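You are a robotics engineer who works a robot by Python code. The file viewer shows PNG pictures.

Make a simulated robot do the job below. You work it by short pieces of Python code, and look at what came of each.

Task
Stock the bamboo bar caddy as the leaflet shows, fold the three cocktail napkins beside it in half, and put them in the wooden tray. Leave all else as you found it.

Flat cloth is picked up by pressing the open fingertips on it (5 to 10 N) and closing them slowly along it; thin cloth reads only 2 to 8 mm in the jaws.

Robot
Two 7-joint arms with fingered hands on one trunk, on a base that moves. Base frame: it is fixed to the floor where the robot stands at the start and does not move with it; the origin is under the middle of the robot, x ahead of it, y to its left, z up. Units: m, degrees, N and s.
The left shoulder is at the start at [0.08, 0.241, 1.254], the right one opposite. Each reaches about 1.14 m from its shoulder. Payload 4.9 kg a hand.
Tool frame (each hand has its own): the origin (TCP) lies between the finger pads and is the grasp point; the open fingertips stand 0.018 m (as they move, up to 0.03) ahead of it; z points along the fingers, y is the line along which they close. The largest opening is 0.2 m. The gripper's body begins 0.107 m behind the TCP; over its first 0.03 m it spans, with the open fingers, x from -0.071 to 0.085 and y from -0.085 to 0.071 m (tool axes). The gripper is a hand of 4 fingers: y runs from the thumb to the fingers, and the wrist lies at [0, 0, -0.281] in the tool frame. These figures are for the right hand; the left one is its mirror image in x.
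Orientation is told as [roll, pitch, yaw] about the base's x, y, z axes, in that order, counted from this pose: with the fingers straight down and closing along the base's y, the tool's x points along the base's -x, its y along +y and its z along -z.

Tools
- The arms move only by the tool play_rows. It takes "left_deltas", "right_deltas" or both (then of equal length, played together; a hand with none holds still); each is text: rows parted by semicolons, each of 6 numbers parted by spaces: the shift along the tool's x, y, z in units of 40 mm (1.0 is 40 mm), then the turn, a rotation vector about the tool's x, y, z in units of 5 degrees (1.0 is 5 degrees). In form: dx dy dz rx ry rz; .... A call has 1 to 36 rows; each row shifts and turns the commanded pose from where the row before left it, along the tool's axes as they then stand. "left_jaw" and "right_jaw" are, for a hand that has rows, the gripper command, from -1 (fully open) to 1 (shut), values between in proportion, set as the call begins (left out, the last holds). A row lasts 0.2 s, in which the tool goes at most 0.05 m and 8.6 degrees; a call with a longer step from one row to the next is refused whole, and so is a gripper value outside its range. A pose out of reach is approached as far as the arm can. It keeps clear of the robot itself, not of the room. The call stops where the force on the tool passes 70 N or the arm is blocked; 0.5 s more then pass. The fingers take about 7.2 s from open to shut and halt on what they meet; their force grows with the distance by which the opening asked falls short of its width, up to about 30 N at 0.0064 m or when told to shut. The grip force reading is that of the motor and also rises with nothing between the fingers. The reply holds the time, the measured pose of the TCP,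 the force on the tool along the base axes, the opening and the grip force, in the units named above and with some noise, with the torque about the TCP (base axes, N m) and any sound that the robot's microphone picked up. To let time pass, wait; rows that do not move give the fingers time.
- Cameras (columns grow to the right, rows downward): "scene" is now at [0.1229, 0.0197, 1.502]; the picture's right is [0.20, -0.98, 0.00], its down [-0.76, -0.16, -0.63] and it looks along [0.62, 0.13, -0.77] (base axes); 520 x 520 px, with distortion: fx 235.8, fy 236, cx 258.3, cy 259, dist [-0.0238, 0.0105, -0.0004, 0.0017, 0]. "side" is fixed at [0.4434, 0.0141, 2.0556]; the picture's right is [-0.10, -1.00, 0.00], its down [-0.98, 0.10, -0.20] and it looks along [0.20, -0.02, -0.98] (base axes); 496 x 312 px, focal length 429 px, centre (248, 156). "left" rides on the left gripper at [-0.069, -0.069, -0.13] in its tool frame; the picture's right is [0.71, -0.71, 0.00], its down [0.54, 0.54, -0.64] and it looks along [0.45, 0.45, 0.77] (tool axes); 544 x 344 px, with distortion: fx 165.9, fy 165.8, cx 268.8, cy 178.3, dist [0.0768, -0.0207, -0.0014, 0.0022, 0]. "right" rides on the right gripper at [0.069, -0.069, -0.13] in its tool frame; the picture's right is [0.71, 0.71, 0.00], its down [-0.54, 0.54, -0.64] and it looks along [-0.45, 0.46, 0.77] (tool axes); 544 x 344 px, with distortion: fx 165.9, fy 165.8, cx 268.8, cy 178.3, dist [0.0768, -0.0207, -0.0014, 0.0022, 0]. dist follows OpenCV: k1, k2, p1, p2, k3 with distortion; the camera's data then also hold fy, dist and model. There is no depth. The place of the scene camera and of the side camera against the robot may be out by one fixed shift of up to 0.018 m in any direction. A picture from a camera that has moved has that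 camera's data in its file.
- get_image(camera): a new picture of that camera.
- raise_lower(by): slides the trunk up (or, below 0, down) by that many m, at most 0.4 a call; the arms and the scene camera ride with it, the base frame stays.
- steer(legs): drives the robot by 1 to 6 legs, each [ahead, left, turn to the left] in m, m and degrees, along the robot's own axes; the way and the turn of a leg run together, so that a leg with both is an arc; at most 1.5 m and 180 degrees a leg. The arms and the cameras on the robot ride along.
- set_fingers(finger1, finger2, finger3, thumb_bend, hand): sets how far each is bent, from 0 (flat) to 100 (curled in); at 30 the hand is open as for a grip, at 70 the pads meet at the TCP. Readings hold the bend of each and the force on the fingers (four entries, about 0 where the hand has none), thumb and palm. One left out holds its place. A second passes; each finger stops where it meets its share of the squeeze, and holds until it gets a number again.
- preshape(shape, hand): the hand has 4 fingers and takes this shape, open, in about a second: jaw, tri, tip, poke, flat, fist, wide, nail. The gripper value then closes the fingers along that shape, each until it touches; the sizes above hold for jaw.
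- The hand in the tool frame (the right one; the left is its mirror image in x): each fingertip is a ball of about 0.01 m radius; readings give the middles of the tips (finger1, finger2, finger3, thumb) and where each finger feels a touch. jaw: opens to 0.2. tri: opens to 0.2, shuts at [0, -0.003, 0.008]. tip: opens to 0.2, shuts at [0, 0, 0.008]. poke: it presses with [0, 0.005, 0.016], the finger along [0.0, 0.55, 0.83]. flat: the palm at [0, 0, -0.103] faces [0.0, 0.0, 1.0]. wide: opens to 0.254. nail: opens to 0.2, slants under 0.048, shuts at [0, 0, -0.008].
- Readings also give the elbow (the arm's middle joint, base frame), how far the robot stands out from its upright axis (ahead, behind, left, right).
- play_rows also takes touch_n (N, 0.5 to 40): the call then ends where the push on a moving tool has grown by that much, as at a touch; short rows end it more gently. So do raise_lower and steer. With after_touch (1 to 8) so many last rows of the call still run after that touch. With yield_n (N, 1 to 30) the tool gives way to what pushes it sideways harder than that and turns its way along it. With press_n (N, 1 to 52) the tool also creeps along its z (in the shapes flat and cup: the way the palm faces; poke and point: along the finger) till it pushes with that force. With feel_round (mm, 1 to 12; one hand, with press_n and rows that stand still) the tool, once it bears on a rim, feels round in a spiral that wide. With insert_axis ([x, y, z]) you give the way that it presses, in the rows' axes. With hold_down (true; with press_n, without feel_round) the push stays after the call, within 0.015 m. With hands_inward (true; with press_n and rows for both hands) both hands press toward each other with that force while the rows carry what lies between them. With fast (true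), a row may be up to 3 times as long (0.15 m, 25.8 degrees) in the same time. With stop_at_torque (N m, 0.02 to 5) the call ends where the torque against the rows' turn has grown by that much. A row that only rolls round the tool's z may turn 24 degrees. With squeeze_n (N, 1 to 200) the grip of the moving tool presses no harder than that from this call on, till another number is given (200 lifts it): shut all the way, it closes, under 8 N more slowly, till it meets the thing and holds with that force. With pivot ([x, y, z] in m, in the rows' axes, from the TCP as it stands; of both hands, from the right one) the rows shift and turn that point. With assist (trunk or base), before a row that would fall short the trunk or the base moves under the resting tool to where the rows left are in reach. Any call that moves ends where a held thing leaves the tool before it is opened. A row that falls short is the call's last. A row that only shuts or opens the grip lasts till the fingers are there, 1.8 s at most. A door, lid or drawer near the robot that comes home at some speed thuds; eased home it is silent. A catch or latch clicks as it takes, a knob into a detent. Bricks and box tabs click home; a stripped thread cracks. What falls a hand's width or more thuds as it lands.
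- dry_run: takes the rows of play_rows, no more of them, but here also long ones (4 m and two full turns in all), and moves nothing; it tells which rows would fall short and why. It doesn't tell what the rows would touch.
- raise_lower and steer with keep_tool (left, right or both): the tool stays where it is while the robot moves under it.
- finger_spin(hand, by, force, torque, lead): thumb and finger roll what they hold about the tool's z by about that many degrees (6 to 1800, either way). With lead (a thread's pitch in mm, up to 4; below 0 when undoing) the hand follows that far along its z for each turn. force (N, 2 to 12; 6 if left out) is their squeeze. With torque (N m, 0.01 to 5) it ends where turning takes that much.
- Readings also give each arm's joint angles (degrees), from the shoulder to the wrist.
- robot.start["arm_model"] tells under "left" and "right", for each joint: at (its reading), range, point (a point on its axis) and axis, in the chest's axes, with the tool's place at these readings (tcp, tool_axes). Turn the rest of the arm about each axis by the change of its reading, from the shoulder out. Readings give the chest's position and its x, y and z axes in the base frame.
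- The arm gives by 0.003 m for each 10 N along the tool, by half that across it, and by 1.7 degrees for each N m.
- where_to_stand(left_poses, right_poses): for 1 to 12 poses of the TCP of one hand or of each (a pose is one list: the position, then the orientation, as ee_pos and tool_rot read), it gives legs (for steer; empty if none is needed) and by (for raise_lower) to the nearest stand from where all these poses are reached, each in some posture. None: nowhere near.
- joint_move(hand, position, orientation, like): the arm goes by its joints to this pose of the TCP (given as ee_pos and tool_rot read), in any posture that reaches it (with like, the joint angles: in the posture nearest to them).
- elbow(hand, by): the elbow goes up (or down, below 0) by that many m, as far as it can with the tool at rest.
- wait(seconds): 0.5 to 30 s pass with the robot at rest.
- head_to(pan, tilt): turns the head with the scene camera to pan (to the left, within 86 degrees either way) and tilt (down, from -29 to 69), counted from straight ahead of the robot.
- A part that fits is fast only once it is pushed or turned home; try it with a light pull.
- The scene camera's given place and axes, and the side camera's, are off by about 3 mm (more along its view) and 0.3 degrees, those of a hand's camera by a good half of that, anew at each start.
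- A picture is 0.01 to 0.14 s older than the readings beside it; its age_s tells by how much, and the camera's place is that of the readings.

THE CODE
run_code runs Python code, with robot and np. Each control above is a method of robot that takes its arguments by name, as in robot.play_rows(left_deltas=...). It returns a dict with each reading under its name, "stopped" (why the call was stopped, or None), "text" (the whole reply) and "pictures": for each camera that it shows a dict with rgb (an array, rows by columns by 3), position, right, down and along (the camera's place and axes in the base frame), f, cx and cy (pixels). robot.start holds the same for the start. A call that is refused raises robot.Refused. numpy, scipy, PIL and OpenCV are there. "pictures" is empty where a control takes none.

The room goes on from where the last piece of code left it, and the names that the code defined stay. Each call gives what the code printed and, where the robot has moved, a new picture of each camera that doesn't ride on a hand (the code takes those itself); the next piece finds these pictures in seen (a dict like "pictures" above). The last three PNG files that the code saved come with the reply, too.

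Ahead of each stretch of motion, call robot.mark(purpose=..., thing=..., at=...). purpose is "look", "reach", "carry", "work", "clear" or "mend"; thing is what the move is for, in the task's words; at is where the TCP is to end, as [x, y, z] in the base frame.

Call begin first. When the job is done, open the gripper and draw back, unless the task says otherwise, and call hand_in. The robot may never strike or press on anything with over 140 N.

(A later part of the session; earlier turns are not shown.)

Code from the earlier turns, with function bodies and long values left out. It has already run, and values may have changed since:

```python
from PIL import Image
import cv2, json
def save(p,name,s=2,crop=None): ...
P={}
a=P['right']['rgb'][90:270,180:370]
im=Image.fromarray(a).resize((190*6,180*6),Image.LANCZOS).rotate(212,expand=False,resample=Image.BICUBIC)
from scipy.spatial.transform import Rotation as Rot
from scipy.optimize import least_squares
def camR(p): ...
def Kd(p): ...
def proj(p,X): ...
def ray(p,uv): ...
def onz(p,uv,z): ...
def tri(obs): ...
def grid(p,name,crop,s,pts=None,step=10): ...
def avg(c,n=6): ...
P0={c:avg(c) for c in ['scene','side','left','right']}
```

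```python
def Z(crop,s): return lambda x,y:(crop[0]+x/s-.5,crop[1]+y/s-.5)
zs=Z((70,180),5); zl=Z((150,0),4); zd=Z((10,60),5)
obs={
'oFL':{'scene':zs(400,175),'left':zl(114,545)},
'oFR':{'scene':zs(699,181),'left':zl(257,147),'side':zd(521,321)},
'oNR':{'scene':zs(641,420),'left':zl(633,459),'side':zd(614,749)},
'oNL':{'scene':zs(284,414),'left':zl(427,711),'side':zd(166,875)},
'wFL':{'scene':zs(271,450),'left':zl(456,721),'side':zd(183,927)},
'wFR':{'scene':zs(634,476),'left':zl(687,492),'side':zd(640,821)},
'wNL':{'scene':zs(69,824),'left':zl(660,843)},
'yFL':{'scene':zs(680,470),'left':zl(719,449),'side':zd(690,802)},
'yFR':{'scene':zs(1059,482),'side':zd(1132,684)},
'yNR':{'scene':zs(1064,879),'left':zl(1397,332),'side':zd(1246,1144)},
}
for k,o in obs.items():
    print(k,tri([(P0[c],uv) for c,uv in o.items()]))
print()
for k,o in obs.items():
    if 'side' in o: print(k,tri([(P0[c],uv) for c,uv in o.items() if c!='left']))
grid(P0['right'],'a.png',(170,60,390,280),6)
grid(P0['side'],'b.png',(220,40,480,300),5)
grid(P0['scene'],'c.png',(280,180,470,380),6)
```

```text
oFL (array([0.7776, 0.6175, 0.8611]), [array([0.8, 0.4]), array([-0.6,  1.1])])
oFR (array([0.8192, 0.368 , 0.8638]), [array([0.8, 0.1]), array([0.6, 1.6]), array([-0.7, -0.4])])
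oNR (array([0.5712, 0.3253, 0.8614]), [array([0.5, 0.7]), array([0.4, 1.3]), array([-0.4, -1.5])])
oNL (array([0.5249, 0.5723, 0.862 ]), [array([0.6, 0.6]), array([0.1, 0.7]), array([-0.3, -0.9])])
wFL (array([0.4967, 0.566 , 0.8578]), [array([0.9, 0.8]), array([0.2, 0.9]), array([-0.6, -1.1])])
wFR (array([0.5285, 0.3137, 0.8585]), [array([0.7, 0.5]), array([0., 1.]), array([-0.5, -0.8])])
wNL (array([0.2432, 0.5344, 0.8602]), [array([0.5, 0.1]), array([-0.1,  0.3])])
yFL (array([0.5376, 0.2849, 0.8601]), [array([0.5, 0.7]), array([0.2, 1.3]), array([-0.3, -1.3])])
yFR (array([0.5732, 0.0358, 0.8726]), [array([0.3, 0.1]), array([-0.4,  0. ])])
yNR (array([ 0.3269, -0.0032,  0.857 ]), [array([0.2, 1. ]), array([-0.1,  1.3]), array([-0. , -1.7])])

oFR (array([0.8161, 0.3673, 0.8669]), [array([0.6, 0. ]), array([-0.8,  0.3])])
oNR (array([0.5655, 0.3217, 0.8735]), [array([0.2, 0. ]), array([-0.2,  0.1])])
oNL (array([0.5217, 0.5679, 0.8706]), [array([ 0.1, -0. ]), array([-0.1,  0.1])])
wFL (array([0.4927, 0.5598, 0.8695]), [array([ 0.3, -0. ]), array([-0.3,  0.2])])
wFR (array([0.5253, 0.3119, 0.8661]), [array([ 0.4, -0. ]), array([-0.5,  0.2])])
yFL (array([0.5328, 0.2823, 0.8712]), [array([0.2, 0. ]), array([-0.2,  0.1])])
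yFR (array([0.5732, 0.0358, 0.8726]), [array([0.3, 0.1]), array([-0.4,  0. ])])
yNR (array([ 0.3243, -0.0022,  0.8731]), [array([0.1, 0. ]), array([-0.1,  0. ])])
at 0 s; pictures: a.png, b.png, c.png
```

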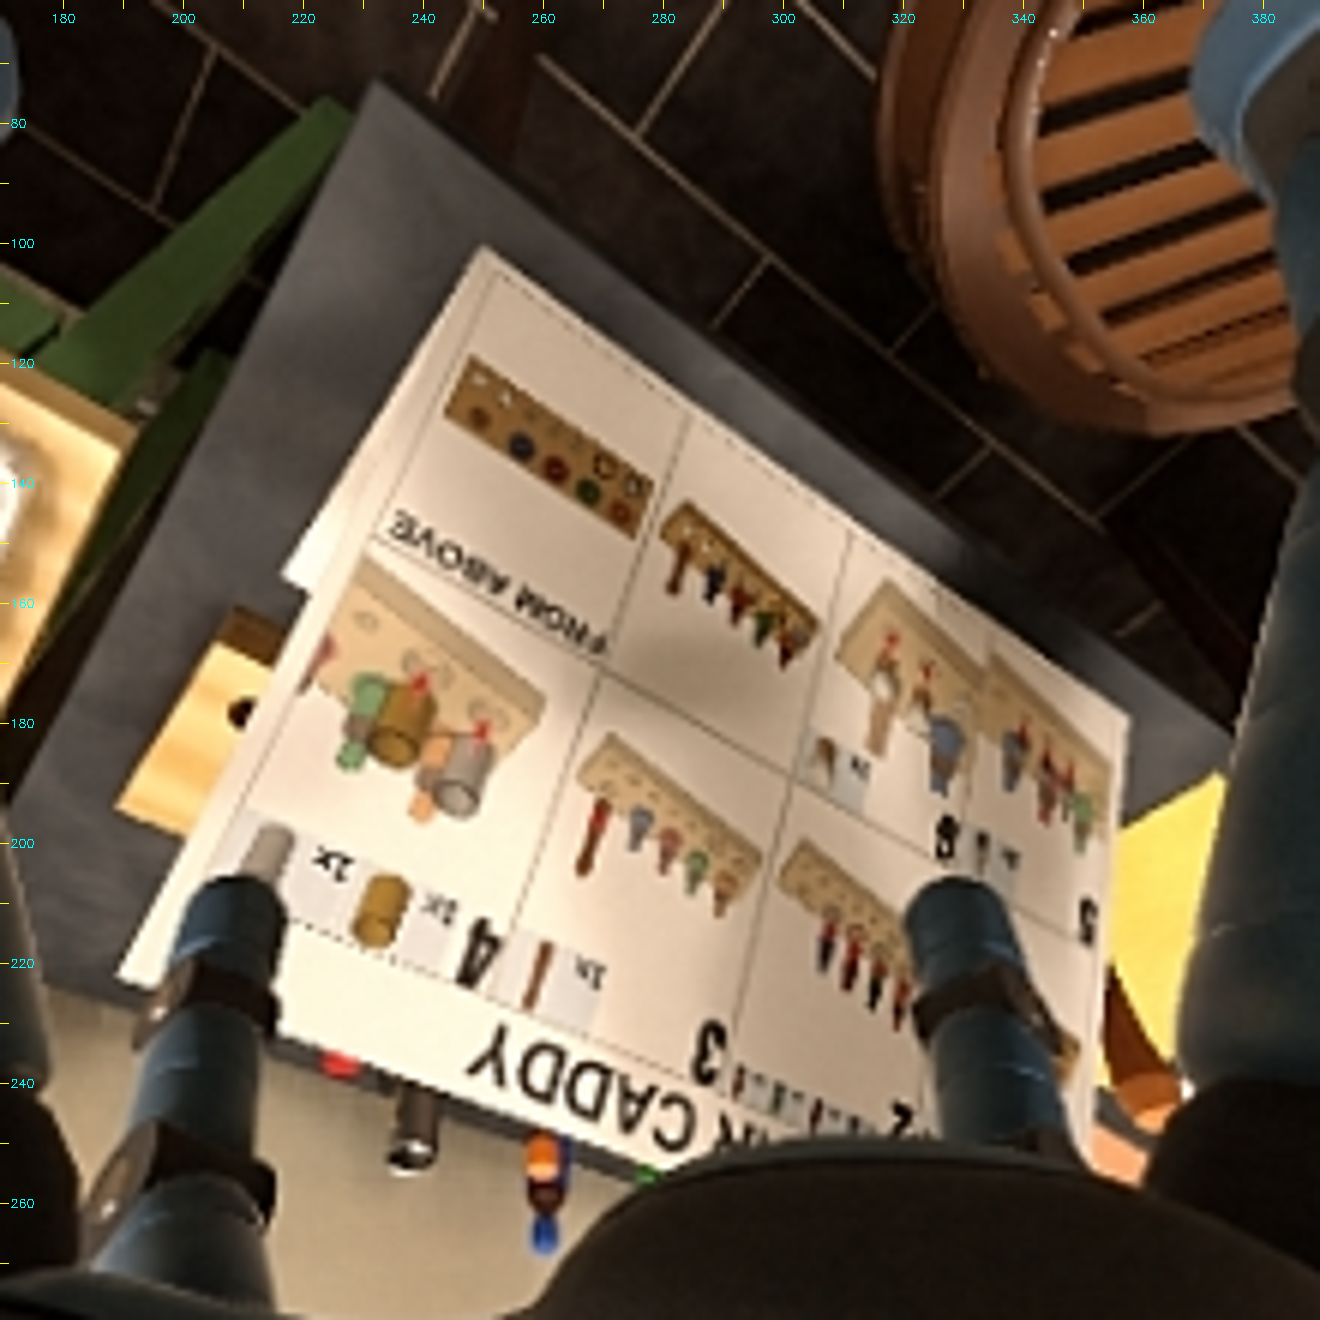

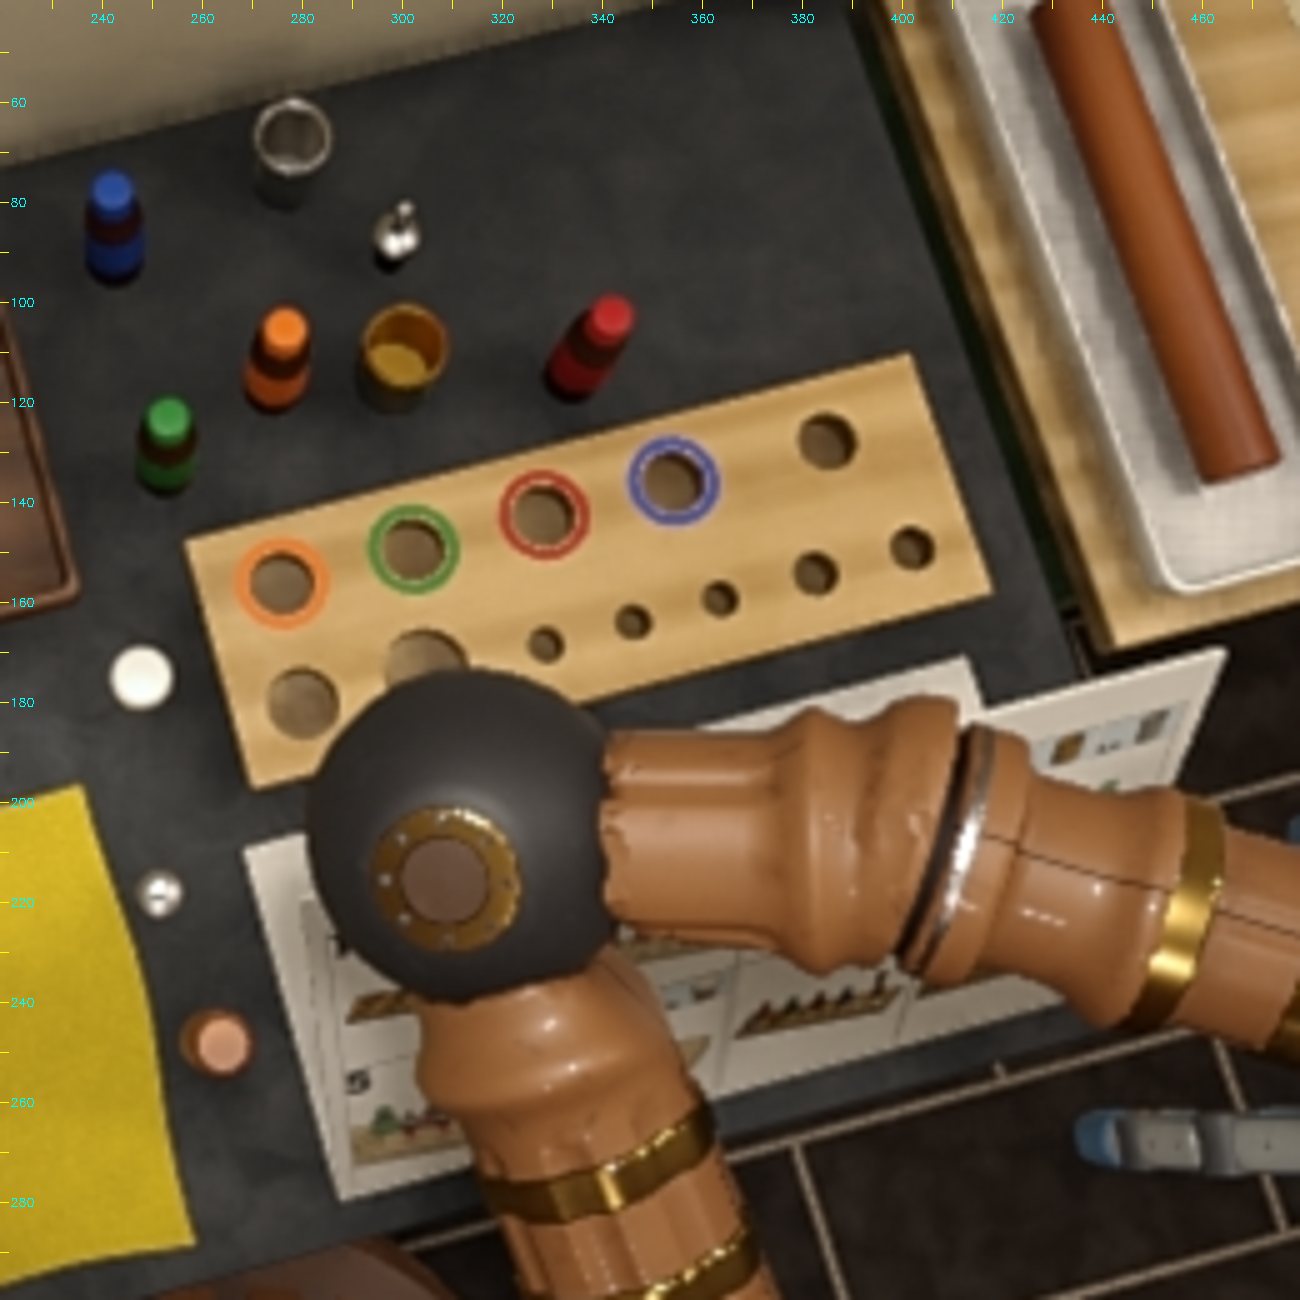

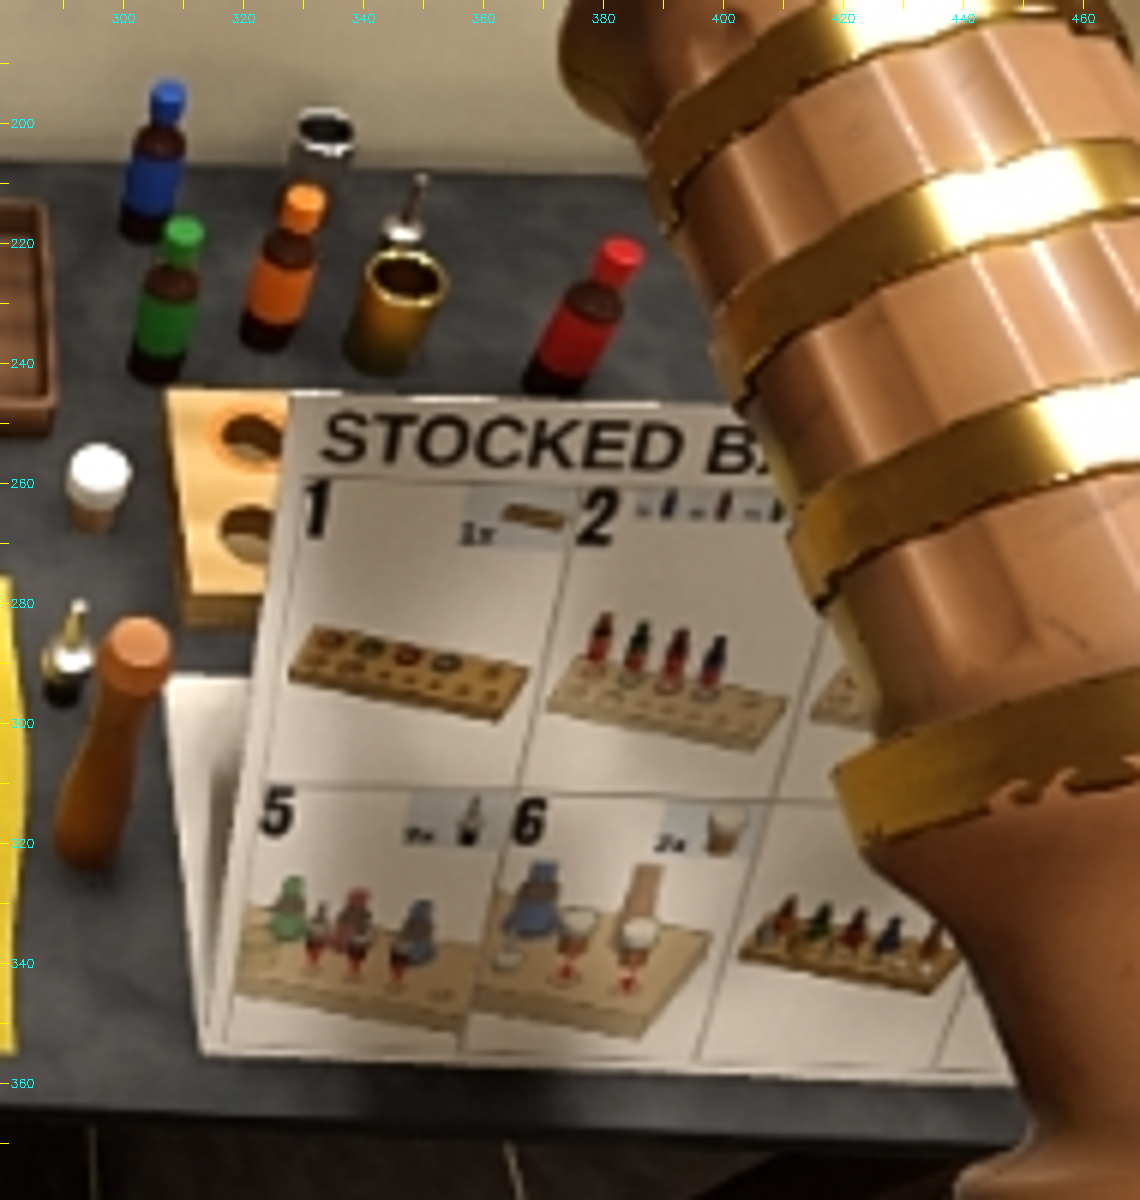

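```python
zr=Z((170,60),6); zd2=Z((220,40),5); zs2=Z((280,180),6)
obs.update({
'lfBL':{'scene':zs2(201,1053),'side':zd2(342,1202),'right':zr(1130,717)},
'lfbackR':{'side':zd2(967,655),'right':zr(280,575)},
'lfTR':{'side':zd2(1227,647),'right':zr(116,977)},
'cBR':{'side':zd2(910,352),'right':zr(114,806)},
'cFR':{'side':zd2(993,592),'right':zr(219,641)},
'cBL':{'side':zd2(184,541),'scene':zs2(163,390)},
'cFL':{'side':zd2(253,790),'scene':zs2(184,594)},
'blue':{'side':zd2(113,188),'scene':zs2(168,92),'right':zr(545,1243)},
'green':{'side':zd2(170,416),'scene':zs2(184,230)},
'orange':{'side':zd2(286,327),'scene':zs2(306,198),'right':zr(543,1162)},
'red':{'side':zd2(612,314),'scene':zs2(621,252),'right':zr(342,1064)},
'steel':{'side':zd2(292,135),'scene':zs2(326,130),'right':zr(411,1159)},
'brass':{'side':zd2(405,344),'scene':zs2(407,274)},
'stop1':{'side':zd2(142,677),'scene':zs2(100,467)},
'stop2':{'side':zd(827,168),'scene':zs(939,117)},
'mud':{'side':zd2(224,1043),'scene':zs2(139,641)},
'p2tip':{'side':zd2(405,208),'scene':zs2(421,179)},
'p3tip':{'side':zd(535,217),'scene':zs(741,82)},
'p3col':{'side':zd(561,241),'scene':zs(748,121)},
'p2col':{'side':zd2(397,238),'scene':zs2(403,231)},
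'p1col':{'side':zd2(159,893),'scene':zs2(68,658)},
'tFL':{'side':zd(538,325),'scene':zs(712,160),'left':zl(290,133)},
'tFR':{'side':zd(1054,199),'scene':zs(1090,169)},
'tNR':{'side':zd(1131,494),'scene':zs(1097,336)},
'tNL':{'side':zd(607,631),'scene':zs(672,324),'left':zl(583,390)},
})
obs['yNR']['right']=zr(1222,772)
R0=np.diag([-1.,1,-1])
def rotm(rpy): return Rot.from_euler('xyz',rpy,degrees=True).as_matrix()@R0
def torpy(R): return Rot.from_matrix(R@R0.T).as_euler('xyz',degrees=True)
st=robot.start
for h in ['left','right']:
    T=np.array(st[h+'_ee_pos'])+np.array(st[h+'_fingertips'])@rotm(st[h+'_tool_rot']).T
    print(h,T,proj(P0['side'],T),proj(P0['scene'],T))
print(zd(602,423),zd(347,707),zd2(1098,1138),zs(460,52))
cams=['scene','side','left','right']
def adj(p,d):
    q=dict(p); Rm=Rot.from_rotvec(d[3:6]).as_matrix()
    q['position']=np.array(p['position'])+d[:3]
    for k in ['right','down','along']: q[k]=Rm@np.array(p[k])
    return q
keys=list(obs)
X0=np.array([tri([(P0[c],uv) for c,uv in obs[k].items()])[0] for k in keys])
flat=[k for k in keys if k[0] in 'owy' and k[1] in 'FN']
TL=np.array(st['left_ee_pos'])+np.array(st['left_fingertips'])@rotm(st['left_tool_rot']).T
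TR=np.array(st['right_ee_pos'])+np.array(st['right_fingertips'])@rotm(st['right_tool_rot']).T
def unpack(x):
    s=x[:3]; D=x[3:27].reshape(4,6).copy(); D0=D.copy(); D[:2,:3]+=s
    return s,D0,{c:adj(P0[c],D[i]) for i,c in enumerate(cams)},x[27],x[28],x[29:].reshape(-1,3)
def res(x):
    s,D,C,zt,zc,X=unpack(x); r=[s/.01]
    for i in range(4): r+= [D[i,:3]/(.003 if i<2 else .0017),D[i,3:]/np.radians(.3 if i<2 else .17)]
    for k,Xk in zip(keys,X):
        for c,uv in obs[k].items(): r.append((proj(C[c],Xk)-uv)/.4)
        if k in flat: r.append([(Xk[2]-zt)/.001])
        if k in['cBR','cFR','cBL','cFL']: r.append([(Xk[2]-zc)/.0005])
    r.append((proj(C['side'],TL[3])-zd(602,423))/1.); r.append((proj(C['side'],TL[2])-zd(347,707))/1.)
    r.append((proj(C['side'],TR[1])-zd2(1103,1138))/1.)
    return np.concatenate(r)
sol=least_squares(res,np.r_[np.zeros(27),.86,.89,X0.ravel()],loss='soft_l1')
s,D,C0,zt,zc,X=unpack(sol.x); W=dict(zip(keys,X))
print(s,D,zt,zc,sol.cost)
for k in keys: print(k,W[k],[np.round(proj(C0[c],W[k])-uv,1) for c,uv in obs[k].items()])
print(res(sol.x)[-6:])
```

```text
left [[0.7921 0.3577 1.154 ]
 [0.6826 0.4672 1.1541]
 [0.573  0.3571 1.1548]
 [0.6825 0.2477 1.1547]] [[ 77.4501  98.5397]
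 [ 27.3917 151.609 ]
 [ 79.6655 197.1715]
 [129.4191 141.7645]] [[195.8488 149.567 ]
 [146.1661 163.8652]
 [163.8893 189.9173]
 [218.649  171.6416]]
right [[ 0.2585 -0.4775  1.1562]
 [ 0.3673 -0.3683  1.1565]
 [ 0.4769 -0.4778  1.156 ]
 [ 0.3676 -0.5874  1.156 ]] [[502.6056 312.5331]
 [438.4141 262.212 ]
 [480.0714 203.2881]
 [543.7365 251.1577]] [[706.6241 428.1658]
 [531.1027 319.1855]
 [569.0935 275.3304]
 [732.8877 354.061 ]]
(129.9, 144.1) (78.9, 200.9) (439.1, 267.1) (161.5, 189.9)
[ 0.0073  0.0001 -0.0062] [[ 0.0001 -0.0007  0.0004  0.0014  0.0027 -0.0027]
 [ 0.0004  0.0007 -0.0009  0.0005 -0.0003  0.001 ]
 [ 0.0001  0.      0.0012 -0.0018 -0.0003 -0.0016]
 [ 0.0004 -0.0012 -0.0004 -0.0021 -0.0005  0.0017]] 0.8617695056164828 0.8957629720977283 16.23739901912851
oFL [0.7787 0.6129 0.8617] [array([0.2, 0. ]), array([-0. ,  0.1])]
oFR [0.8222 0.3666 0.8616] [array([ 0.2, -0.3]), array([-0.1, -0. ]), array([-0.1,  0.6])]
oNR [0.5745 0.3238 0.8619] [array([-0.1,  0.2]), array([0., 0.]), array([ 0. , -0.2])]
oNL [0.5294 0.5695 0.8623] [array([-0.2,  0.2]), array([-0.2, -0.3]), array([0.1, 0.1])]
wFL [0.5011 0.5614 0.8614] [array([ 0.1, -0.1]), array([0.2, 0.2]), array([-0.1, -0.1])]
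wFR [0.5322 0.3118 0.8615] [array([ 0.1, -0.5]), array([-0. , -0.1]), array([-0.1,  0.5])]
wNL [0.2488 0.5304 0.862 ] [array([-0.1, -0. ]), array([ 0. , -0.5])]
yFL [0.541  0.2833 0.8618] [array([-0., -0.]), array([-0.1,  0.1]), array([ 0.2, -0. ])]
yFR [0.5818 0.0363 0.8618] [array([-0.1, -0. ]), array([0.1, 0. ])]
yNR [ 0.3318 -0.0016  0.8617] [array([-0.2, -0.2]), array([0.1, 0.4]), array([0.2, 0. ]), array([-0.6, -0.2])]
lfBL [ 0.3466 -0.0803  0.8664] [array([0.1, 0. ]), array([-0.1, -0.2]), array([ 0.1, -0.1])]
lfbackR [ 0.6053 -0.4647  0.8611] [array([-0.,  0.]), array([-0.,  0.])]
lfTR [ 0.5631 -0.4715  1.1246] [array([-0.2,  0.2]), array([-0.2,  0. ])]
cBR [ 0.7745 -0.4494  0.8958] [array([ 0.1, -0.1]), array([ 0.2, -0. ])]
cFR [ 0.6339 -0.4708  0.8958] [array([-0.1,  0. ]), array([-0.1, -0. ])]
cBL [ 0.7061 -0.0324  0.8958] [array([-0.1, -0. ]), array([0.1, 0. ])]
cFL [ 0.5658 -0.0546  0.8958] [array([-0.3,  0. ]), array([0.4, 0. ])]
blue [ 0.8853 -0.0111  0.9705] [array([-0.1, -0.1]), array([0.2, 0.1]), array([0.1, 0. ])]
green [ 0.7561 -0.0286  0.9728] [array([-0.1,  0. ]), array([0.1, 0. ])]
orange [ 0.7995 -0.0948  0.9696] [array([ 0. , -0.1]), array([-0.1,  0.4]), array([-0.1,  0.3])]
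red [ 0.7893 -0.2662  0.9712] [array([ 0. , -0.1]), array([ 0.1, -0.2]), array([ 0.2, -0.2])]
steel [ 0.923  -0.115   0.9303] [array([ 0.2, -0.1]), array([-0.1,  0. ]), array([ 0.2, -0. ])]
brass [ 0.7966 -0.1626  0.9284] [array([0.1, 0. ]), array([-0.1, -0. ])]
stop1 [ 0.631  -0.0019  0.908 ] [array([ 0., -0.]), array([-0., -0.])]
stop2 [0.8814 0.1788 0.9084] [array([ 0., -0.]), array([-0., -0.])]
mud [ 0.4369 -0.0208  1.0384] [array([-0.,  0.]), array([0., 0.])]
p2tip [ 0.8694 -0.1698  0.942 ] [array([0., 0.]), array([-0., -0.])]
p3tip [0.8588 0.3342 0.9358] [array([ 0.2, -0.1]), array([-0.3, -0. ])]
p3col [0.856  0.3309 0.9005] [array([-0.,  0.]), array([0.1, 0. ])]
p2col [ 0.8669 -0.1698  0.9027] [array([0.1, 0. ]), array([-0.1, -0. ])]
p1col [0.5161 0.0004 0.8947] [array([-0.,  0.]), array([0., 0.])]
tFL [0.8088 0.3461 0.8968] [array([0.2, 0.3]), array([ 0. , -0.1]), array([-0.2,  0. ])]
tFR [0.8543 0.0539 0.8982] [array([ 0.1, -0. ]), array([-0.2, -0. ])]
tNR [0.6815 0.0267 0.8981] [array([-0.,  0.]), array([0., 0.])]
tNL [0.6366 0.318  0.8927] [array([-0.4, -0.5]), array([-0.1,  0.4]), array([ 0.3, -0.1])]
[-0.4826  0.3814  0.252  -0.4689  1.2719 -0.5173]
at 0 s; pictures: none, as the robot has not moved
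```

```python
zs1=Z((200,20),5)
print('table BL',onz(C0['scene'],zs(406,120),zt),'FL',onz(C0['scene'],zs(21,868),zt))
print('table BR',onz(C0['side'],zs1(930,68),zt),'FR',onz(C0['right'],zr(379,77),zt))
print('back edge side',onz(C0['side'],[zs1(0,297),zs1(350,208),zd(380,252)],zt))
ex=(W['cBR']-W['cBL'])+(W['cFR']-W['cFL']); ex[2]=0; ex/=np.linalg.norm(ex)
V=-ex; U=np.array([V[1],-V[0],0]); print(U,V,np.degrees(np.arctan2(U[1],U[0])))
TH=np.degrees(np.arctan2(U[1],U[0]))
def tuv(X): X=np.array(X); return np.array([X@U,X@V,X[...,2]]).T
def fuv(u,v,z): return U*u+V*v+np.array([0,0,z])
for k in keys: print(k,tuv(W[k]))
print('edges',tuv(onz(C0['scene'],[zs(406,120),zs(21,868)],zt)),tuv(onz(C0['side'],[zs1(930,68),zs1(0,297),zd(380,252)],zt)))
holes_px={'orange':(282,583),'green':(413,549),'red':(544,515),'blue':(673,481),'mud':(828,441),'steel':(303,704),'brass':(425,670),'p1':(546,645),'p2':(633,622),'p3':(720,599),'s1':(816,573),'s2':(912,549)}
H={k:onz(C0['side'],zd2(*v),zc) for k,v in holes_px.items()}
for k in H: print(k,H[k],tuv(H[k]))
# leaflet top-left
vL=tuv(W['lfBL'])[1]
o=np.array(C0['scene']['position']); d=ray(C0['scene'],zs2(291,393)); t=(vL-o@V)/(d@V); print('lfTL',o+t*d,tuv(o+t*d), tuv(onz(C0['scene'],zs2(291,393),1.1246)))
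grid(P0['scene'],'a.png',(90,0,270,210),6)
grid(P0['side'],'b.png',(0,50,150,220),7)
save(P0['scene'],'c.png',2)
```

```text
table BL [0.8468 0.6443 0.8618] FL [0.223  0.5401 0.8618]
table BR [ 1.026  -0.4556  0.8618] FR [ 0.3995 -0.5565  0.8618]
back edge side [[ 0.9357  0.1109  0.8618]
 [ 0.971  -0.0995  0.8618]
 [ 0.8734  0.4459  0.8618]]
[0.9868 0.1617 0.    ] [-0.1617  0.9868 -0.    ] 9.304887206356693
oFL [0.8675 0.4789 0.8617]
oFR [0.8706 0.2288 0.8616]
oNR [0.6193 0.2266 0.8619]
oNL [0.6145 0.4764 0.8623]
wFL [0.5853 0.473  0.8614]
wFR [0.5756 0.2217 0.8615]
wNL [0.3313 0.4832 0.862 ]
yFL [0.5797 0.1921 0.8618]
yFR [ 0.58   -0.0583  0.8618]
yNR [ 0.3272 -0.0553  0.8617]
lfBL [ 0.3291 -0.1353  0.8664]
lfbackR [ 0.5222 -0.5564  0.8611]
lfTR [ 0.4795 -0.5563  1.1246]
cBR [ 0.6916 -0.5687  0.8958]
cFR [ 0.5495 -0.5671  0.8958]
cBL [ 0.6916 -0.1461  0.8958]
cFL [ 0.5495 -0.1453  0.8958]
blue [ 0.8719 -0.1541  0.9705]
green [ 0.7415 -0.1504  0.9728]
orange [ 0.7736 -0.2228  0.9696]
red [ 0.7359 -0.3903  0.9712]
steel [ 0.8923 -0.2627  0.9303]
brass [ 0.7598 -0.2893  0.9284]
stop1 [ 0.6223 -0.1039  0.908 ]
stop2 [0.8987 0.0339 0.9084]
mud [ 0.4278 -0.0911  1.0384]
p2tip [ 0.8306 -0.3081  0.942 ]
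p3tip [0.9015 0.191  0.9358]
p3col [0.8983 0.1882 0.9005]
p2col [ 0.8281 -0.3077  0.9027]
p1col [ 0.5094 -0.083   0.8947]
tFL [0.8541 0.2107 0.8968]
tFR [ 0.8518 -0.085   0.8982]
tNR [ 0.6769 -0.0838  0.8981]
tNL [0.6797 0.2109 0.8927]
edges [[0.9399 0.4989 0.8618]
 [0.3074 0.4969 0.8618]] [[ 0.9389 -0.6155  0.8618]
 [ 0.9413 -0.0419  0.8618]
 [ 0.934   0.2988  0.8618]]
orange [ 0.6773 -0.0836  0.8958] [ 0.6549 -0.192   0.8958]
green [ 0.6892 -0.1575  0.8958] [ 0.6547 -0.2669  0.8958]
red [ 0.7012 -0.2319  0.8958] [ 0.6545 -0.3422  0.8958]
blue [ 0.7134 -0.3057  0.8958] [ 0.6546 -0.417   0.8958]
mud [ 0.7276 -0.3949  0.8958] [ 0.6542 -0.5073  0.8958]
steel [ 0.6096 -0.0875  0.8958] [ 0.5874 -0.1849  0.8958]
brass [ 0.6216 -0.1557  0.8958] [ 0.5883 -0.2542  0.8958]
p1 [ 0.6288 -0.2231  0.8958] [ 0.5845 -0.3219  0.8958]
p2 [ 0.6368 -0.2722  0.8958] [ 0.5844 -0.3716  0.8958]
p3 [ 0.6448 -0.3215  0.8958] [ 0.5844 -0.4215  0.8958]
s1 [ 0.6541 -0.3762  0.8958] [ 0.5846 -0.477   0.8958]
s2 [ 0.6622 -0.4309  0.8958] [ 0.5838 -0.5323  0.8958]
lfTL [ 0.491  -0.0567  1.128 ] [ 0.4753 -0.1353  1.128 ] [ 0.4785 -0.1366  1.1246]
at 0 s; pictures: a.png, b.png, c.png
```

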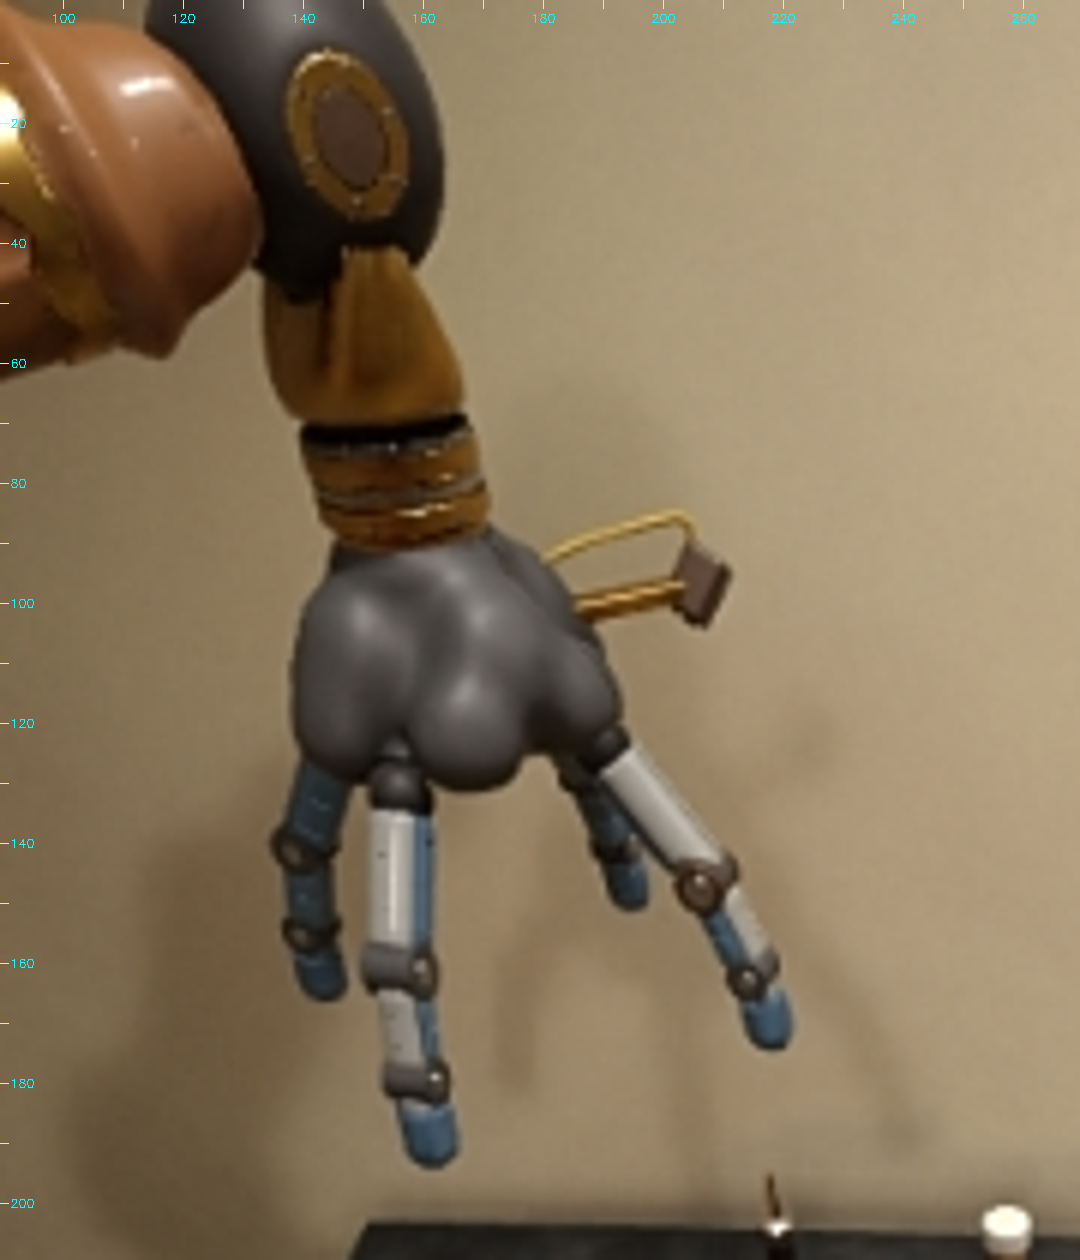

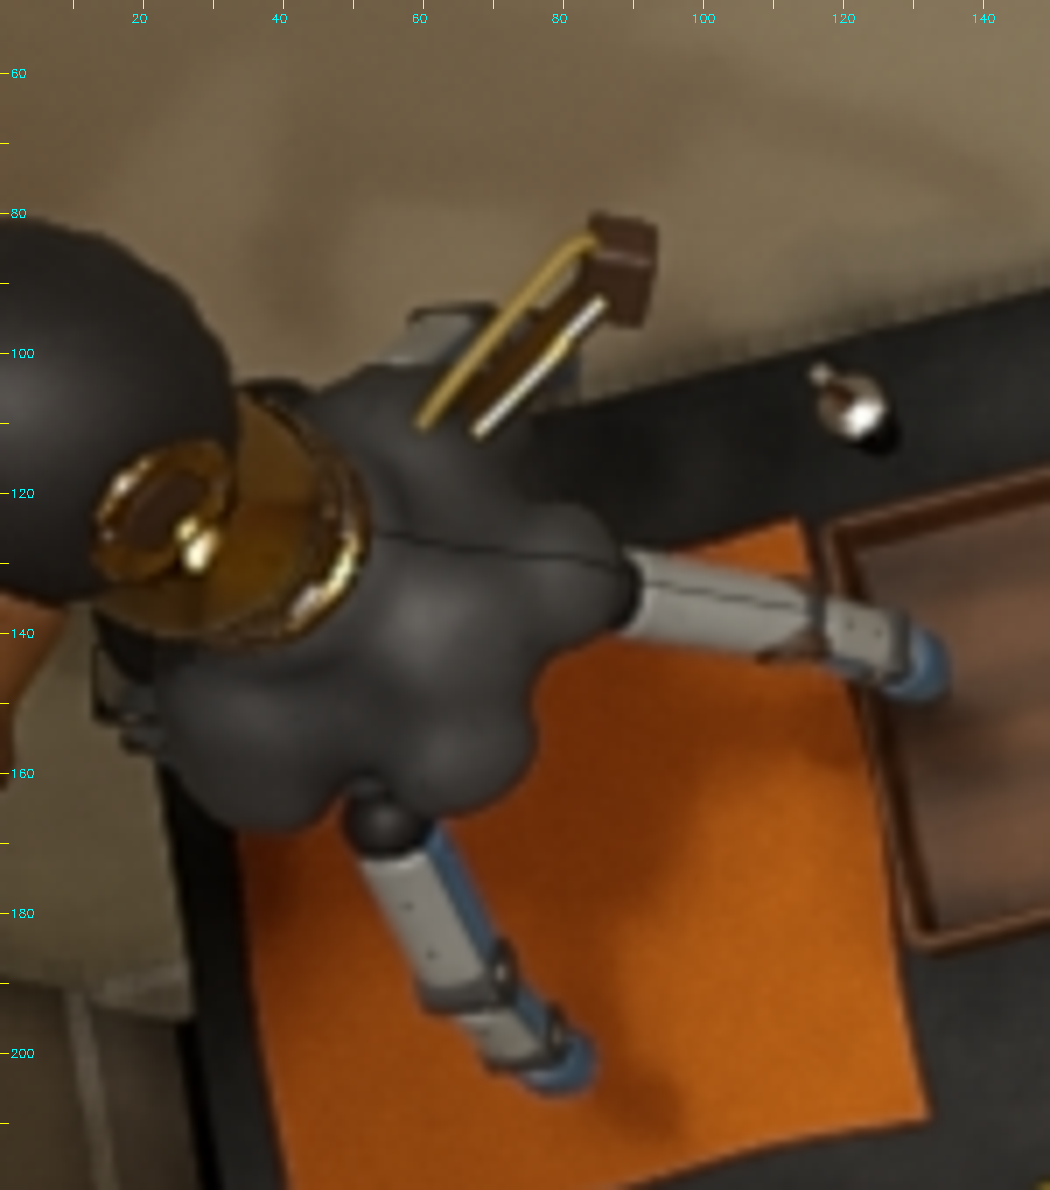

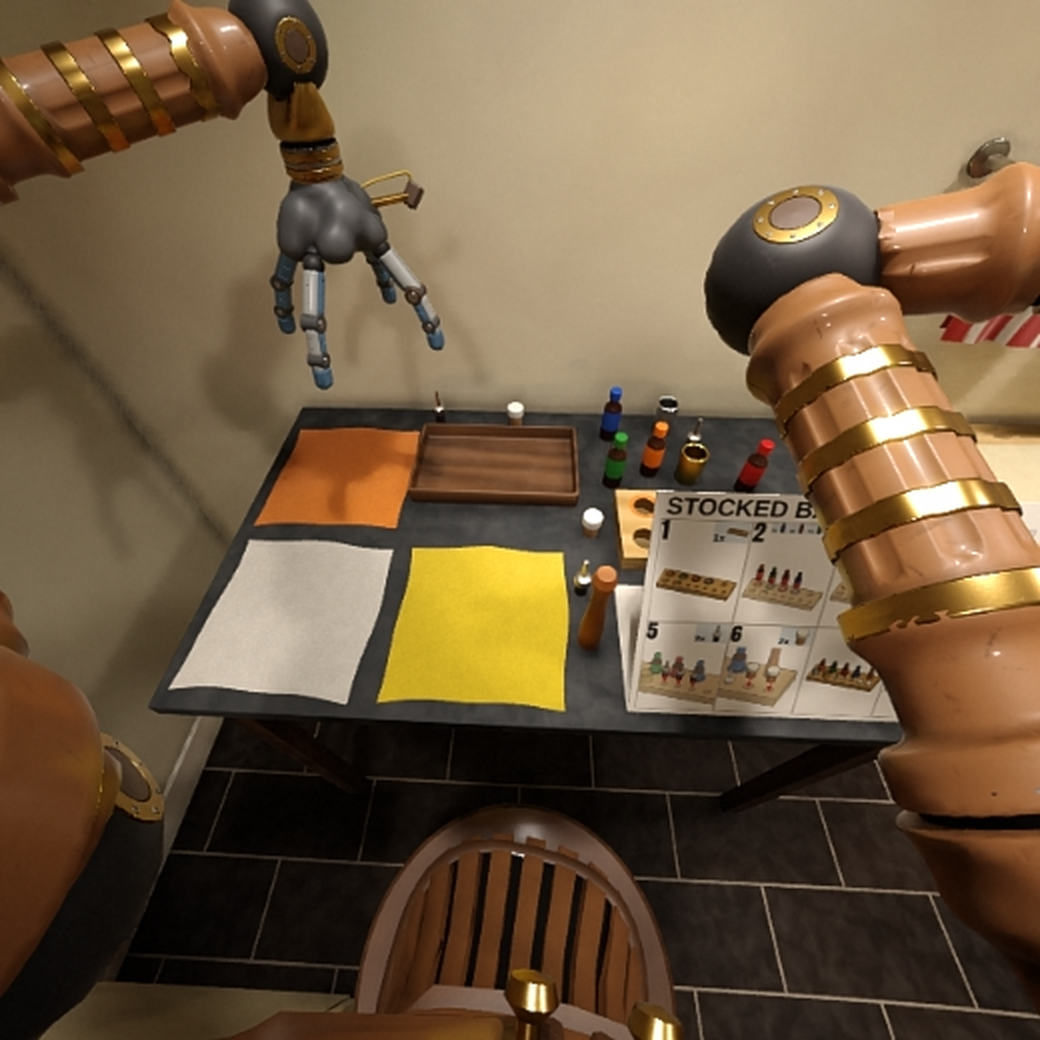

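```python
z7=Z((0,50),7); z6=Z((90,0),6)
print('baseboard side',tuv(onz(C0['side'],[z7(75,990),z7(190,1020),z7(130,1190),z7(190,965)],0.0)))
print('baseboard side z.08',tuv(onz(C0['side'],[z7(75,990),z7(190,1020),z7(130,1190),z7(190,965)],0.08)))
zc2=Z((0,0),2)
print('left baseboard scene',tuv(onz(C0['scene'],[zc2(222,722),zc2(120,955),zc2(200,718)],0.0)))
# room corner: vertical line seen by scene and left cameras
def vline(obs_):
    A=[];b=[]
    for p,uv in obs_:
        d=ray(p,uv); n=np.array([-d[1],d[0]]); n/=np.linalg.norm(n); A.append(n); b.append(n@np.array(p['position'])[:2])
    x=np.linalg.lstsq(np.array(A),np.array(b),rcond=None)[0]; return x,np.array(A)@x-b
x,r_=vline([(C0['scene'],zc2(10,267)),(C0['scene'],zc2(220,530)),(C0['left'],(170,150)),(C0['left'],(20,322))]); print(tuv(np.r_[x,0]),r_)
Rl=rotm(st['left_tool_rot']); pl=np.array(st['left_ee_pos'])
for nm,(a,b) in {'thumb base':((608,745),(630,590)),'thumb j2':((705,880),(795,625)),'thumb j3':((752,975),(880,648)),'f3 base':((397,782),(385,820)),'f3 j2':((398,965),(467,985)),'f3 j3':((417,1080),(525,1045)),'cam':((703,582),(622,268))}.items():
    X,e=tri([(C0['scene'],z6(*a)),(C0['side'],z7(*b))]); print(nm,(X-pl)@Rl,e)
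save(P0['side'],'a.png',3); save(P0['left'],'b.png',2)
```

```text
baseboard side [[0.9803 0.9821 0.    ]
 [0.9395 0.9091 0.    ]
 [0.8355 0.9666 0.    ]
 [0.9771 0.9032 0.    ]]
baseboard side z.08 [[0.9595 0.9415 0.08  ]
 [0.9203 0.8714 0.08  ]
 [0.8204 0.9266 0.08  ]
 [0.9564 0.8656 0.08  ]]
left baseboard scene [[ 0.5136  0.9231  0.    ]
 [-0.0107  0.9352  0.    ]
 [ 0.5219  0.9967  0.    ]]
[0.9626 0.9371 0.    ] [-0.      0.      0.0009 -0.0009]
thumb base [ 0.0032 -0.0644 -0.1087] [array([0.8, 0.1]), array([-1. ,  0.4])]
thumb j2 [ 0.0028 -0.0941 -0.0583] [array([0.2, 0. ]), array([-0.3,  0.1])]
thumb j3 [ 0.0007 -0.1072 -0.0168] [array([0., 0.]), array([-0.,  0.])]
f3 base [ 0.0597 -0.0026 -0.1132] [array([-0.1, -0. ]), array([ 0.1, -0.1])]
f3 j2 [ 0.0965 -0.0025 -0.0613] [array([-0.4, -0. ]), array([ 0.4, -0.2])]
f3 j3 [ 0.1087 -0.0017 -0.0193] [array([-0.4, -0. ]), array([ 0.4, -0.2])]
cam [-0.0746 -0.0791 -0.143 ] [array([-0.3, -0. ]), array([ 0.3, -0.1])]
at 0 s; pictures: a.png, b.png
```

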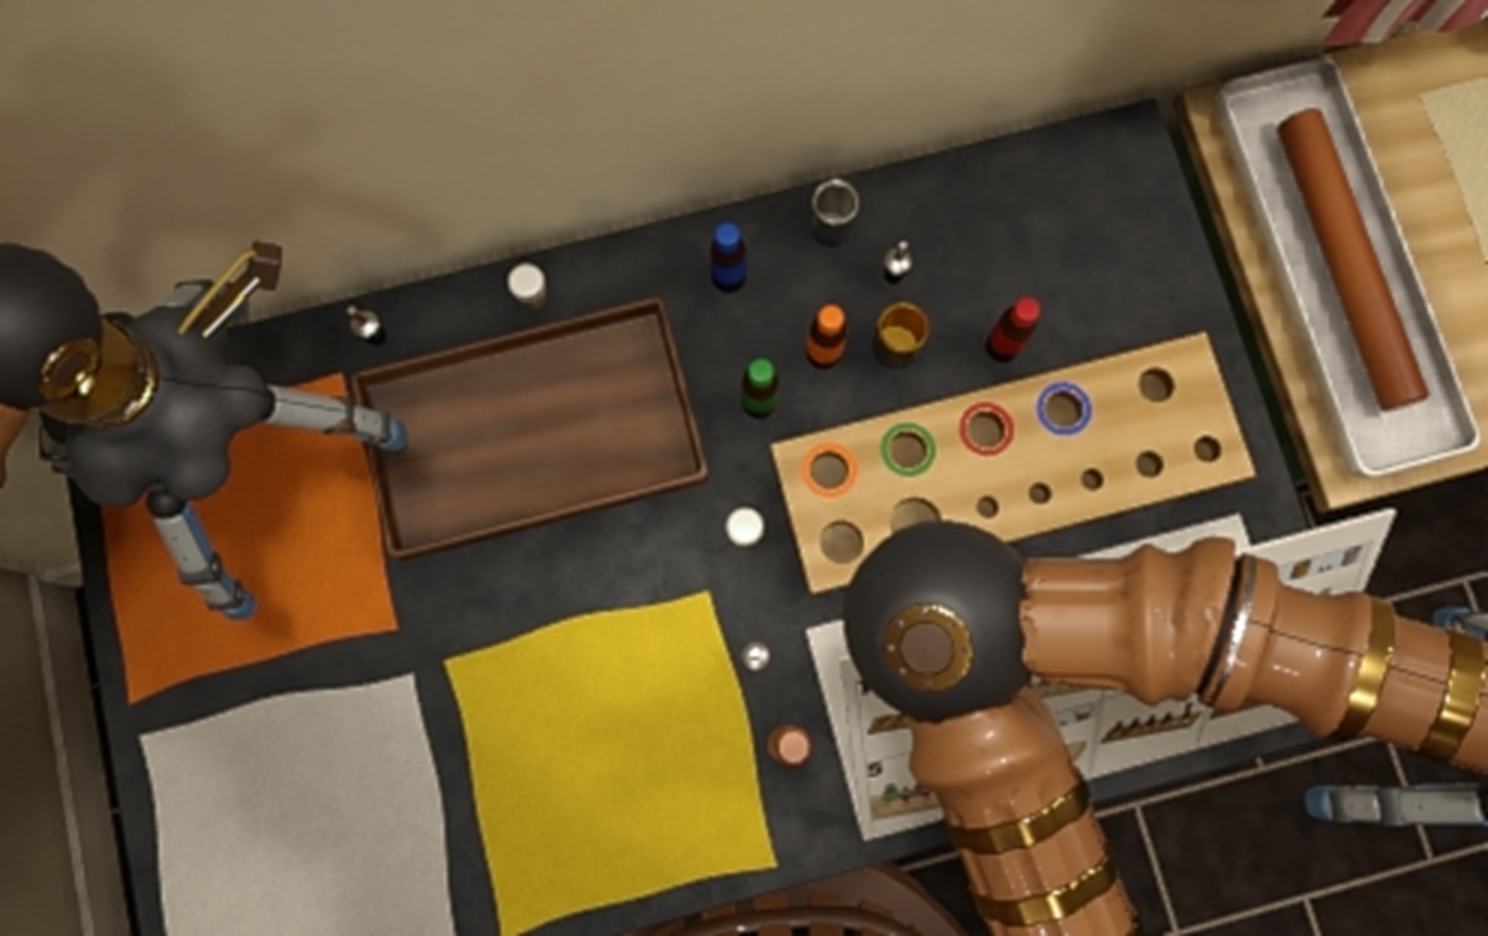

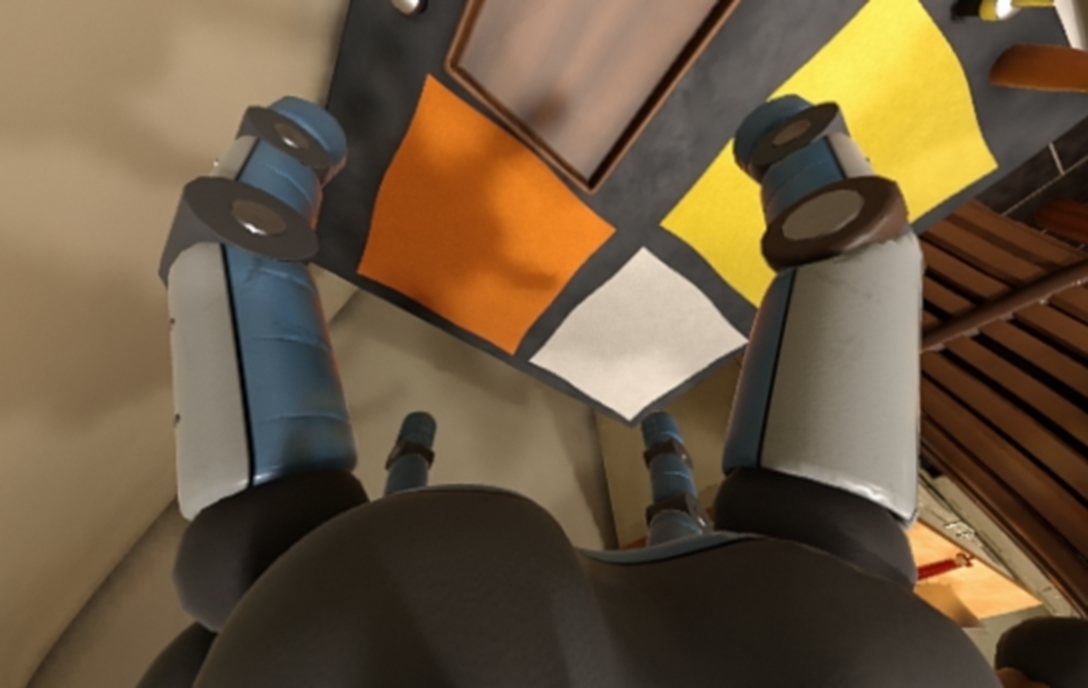

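```python
AM=robot.start['arm_model']
def fk(h,q,chest=None,axes=None):
    m=AM[h]; R=np.eye(3); t=np.zeros(3); pts=[]
    for i in range(7):
        p=np.array(m['point'][i]); a=np.array(m['axis'][i]); a=a/np.linalg.norm(a)
        pts.append(R@p+t)
        Ri=Rot.from_rotvec(a*np.radians(q[i]-m['at'][i])).as_matrix()
        t=t+R@(p-Ri@p); R=R@Ri
    tcp=R@np.array(m['tcp'])+t; Rt=R@np.array(m['tool_axes']).T
    A=np.eye(3) if axes is None else np.array(axes).T
    c=np.zeros(3) if chest is None else np.array(chest)
    return A@tcp+c,A@Rt,np.array(pts)@A.T+c
for h in ['left','right']:
    p,R,pts=fk(h,st[h+'_joint angles'],st['chest position'],st['chest axes']); print(p,st[h+'_ee_pos'],pts[[1,3,5]],np.linalg.norm(pts[1]-pts[3]),np.linalg.norm(pts[5]-pts[3]))
def Rz(a): return Rot.from_euler('z',a,degrees=True).as_matrix()
def ori(h,psi,tilt=0,lean=0):
    # psi: table azimuth of the hand camera; tilt: degrees that the wrist leans toward table azimuth 'lean'
    base=225 if h=='right' else 315
    R=Rz(psi+TH-base)@R0
    d=Rz(lean+TH)@np.array([1.,0,0]); ax=np.cross([0,0,1.],d)
    return Rot.from_rotvec(ax*np.radians(tilt)).as_matrix()@R
def ik(h,p,R,q0,chest,axes=None,ez=None,w=0.002):
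    lo,hi=np.array(AM[h]['range']).T
    def f(q):
        pp,RR,pts=fk(h,q,chest,axes)
        r=[(pp-p)*100,Rot.from_matrix(R.T@RR).as_rotvec()*30,(q-q0)*w]
        if ez is not None: r.append([(pts[3][2]-ez)*5])
        return np.concatenate(r)
    s=least_squares(f,np.clip(q0,lo+1,hi-1),bounds=(lo,hi)); pp,RR,pts=fk(h,s.x,chest,axes)
    return s.x,np.linalg.norm(pp-p),pts
qn=np.array([-50,90,70,80,-90,-80,-90.])
print(fk('right',-np.array(st['left_joint angles'])*np.array([1,-1,1,-1,1,-1,1]),st['chest position']))
for dz in [0,.1,.2]:
  ch=np.array(st['chest position'])+[0,0,dz]
  for nm,p,R in [('red',fuv(.736,-.39,.97),ori('right',90)),('blue',fuv(.872,-.154,.97),ori('right',90)),('steel',fuv(.892,-.263,.92),ori('right',90,15,180)),('p1h',fuv(.585,-.322,.91),ori('right',45)),('s2h',fuv(.585,-.532,.91),ori('right',45)),('stop2',fuv(.899,.034,.91),ori('right',90,15,180)),('p3',fuv(.899,.188,.91),ori('right',90,20,200))]:
    q,e,pts=ik('right',p,R,np.array([-58,104,80,96,-105,-98,50.]),ch)
    print(dz,nm,q.round(0),round(e,4),pts[3])
```

```text
[0.6775 0.3557 1.1657] [0.6826, 0.3571, 1.1623] [[0.08   0.2409 1.2539]
 [0.3397 0.5869 1.3745]
 [0.6768 0.3559 1.4464]] 0.44916237244497015 0.4149334662935285
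[ 0.3627 -0.4788  1.1657] [0.3675, -0.4776, 1.1646] [[ 0.08   -0.241   1.2539]
 [ 0.4948 -0.0987  1.3508]
 [ 0.3612 -0.4796  1.4465]] 0.4491096140478845 0.4148713074942109
(array([ 0.678 , -0.1262,  1.1685]), array([[-1.    , -0.0014,  0.0074],
       [-0.0014,  1.    ,  0.0003],
       [-0.0074,  0.0003, -0.9999]]), array([[ 0.0795, -0.2411,  1.3642],
       [ 0.08  , -0.241 ,  1.2539],
       [ 0.1476, -0.1304,  1.2884],
       [ 0.3392,  0.1048,  1.3761],
       [ 0.4635,  0.0523,  1.4073],
       [ 0.6759, -0.1263,  1.4492],
       [ 0.6764, -0.1263,  1.3792]]))
0 red [-36.  92.  93.  81. -93. -87.  -8.] 0.0 [ 0.4642 -0.0088  1.269 ]
0 blue [-35.  91.  93.  39. -93. -89.  31.] 0.0 [ 0.4706 -0.0194  1.258 ]
0 steel [-38.  86.  93.  61. -80. -73.  10.] 0.0 [0.4576 0.0003 1.2248]
0 p1h [-55.  87.  97. 111. -85. -85.  24.] 0.0 [0.3718 0.0996 1.2305]
0 s2h [-30.  87.  95. 100. -86. -85.  10.] 0.0 [ 0.4882 -0.0559  1.2261]
0 stop2 [-48.  85.  92.  38. -89. -70.  45.] 0.0 [0.4105 0.0608 1.2168]
0 p3 [-43.  84.  90.  11. -90. -64.  67.] 0.0053 [0.4362 0.0293 1.2118]
0.1 red [-36.  84.  96.  79. -85. -83.  -8.] 0.0 [ 0.4641 -0.0138  1.3038]
0.1 blue [-33.  84.  95.  36. -90. -82.  33.] 0.0 [ 0.4746 -0.0322  1.3047]
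0.1 steel [-36.  79.  96.  57. -76. -67.  12.] 0.0 [ 0.4592 -0.0156  1.2697]
0.1 p1h [-54.  80. 103. 108. -76. -81.  25.] 0.0 [0.369  0.0912 1.2653]
0.1 s2h [-29.  78. 100.  97. -77. -82.  11.] 0.0 [ 0.481  -0.0636  1.2569]
0.1 stop2 [-43.  79.  93.  29. -89. -64.  50.] 0.0 [0.4277 0.0287 1.2644]
0.1 p3 [-43.  77.  85.  11. -83. -56.  67.] 0.0148 [0.4301 0.0242 1.2599]
0.2 red [-34.  76.  99.  74. -79. -78.  -6.] 0.0 [ 0.4605 -0.0301  1.3424]
0.2 blue [-25.  77.  95.  19. -90. -76.  41.] 0.0001 [ 0.4905 -0.0917  1.3497]
0.2 steel [-32.  73.  98.  47. -75. -60.  15.] 0.0 [ 0.4635 -0.0508  1.3181]
0.2 p1h [-53.  72. 109. 101. -68. -76.  27.] 0.0 [0.3636 0.0741 1.3056]
0.2 s2h [-28.  70. 103.  90. -70. -77.  14.] 0.0 [ 0.4678 -0.0796  1.295 ]
0.2 stop2 [-35.  71.  89.  11. -89. -56.  61.] 0.0097 [ 0.4521 -0.0329  1.3128]
0.2 p3 [-43.  70.  76.  11. -73. -49.  67.] 0.0331 [0.4192 0.0156 1.3097]
at 0 s; pictures: none, as the robot has not moved
```

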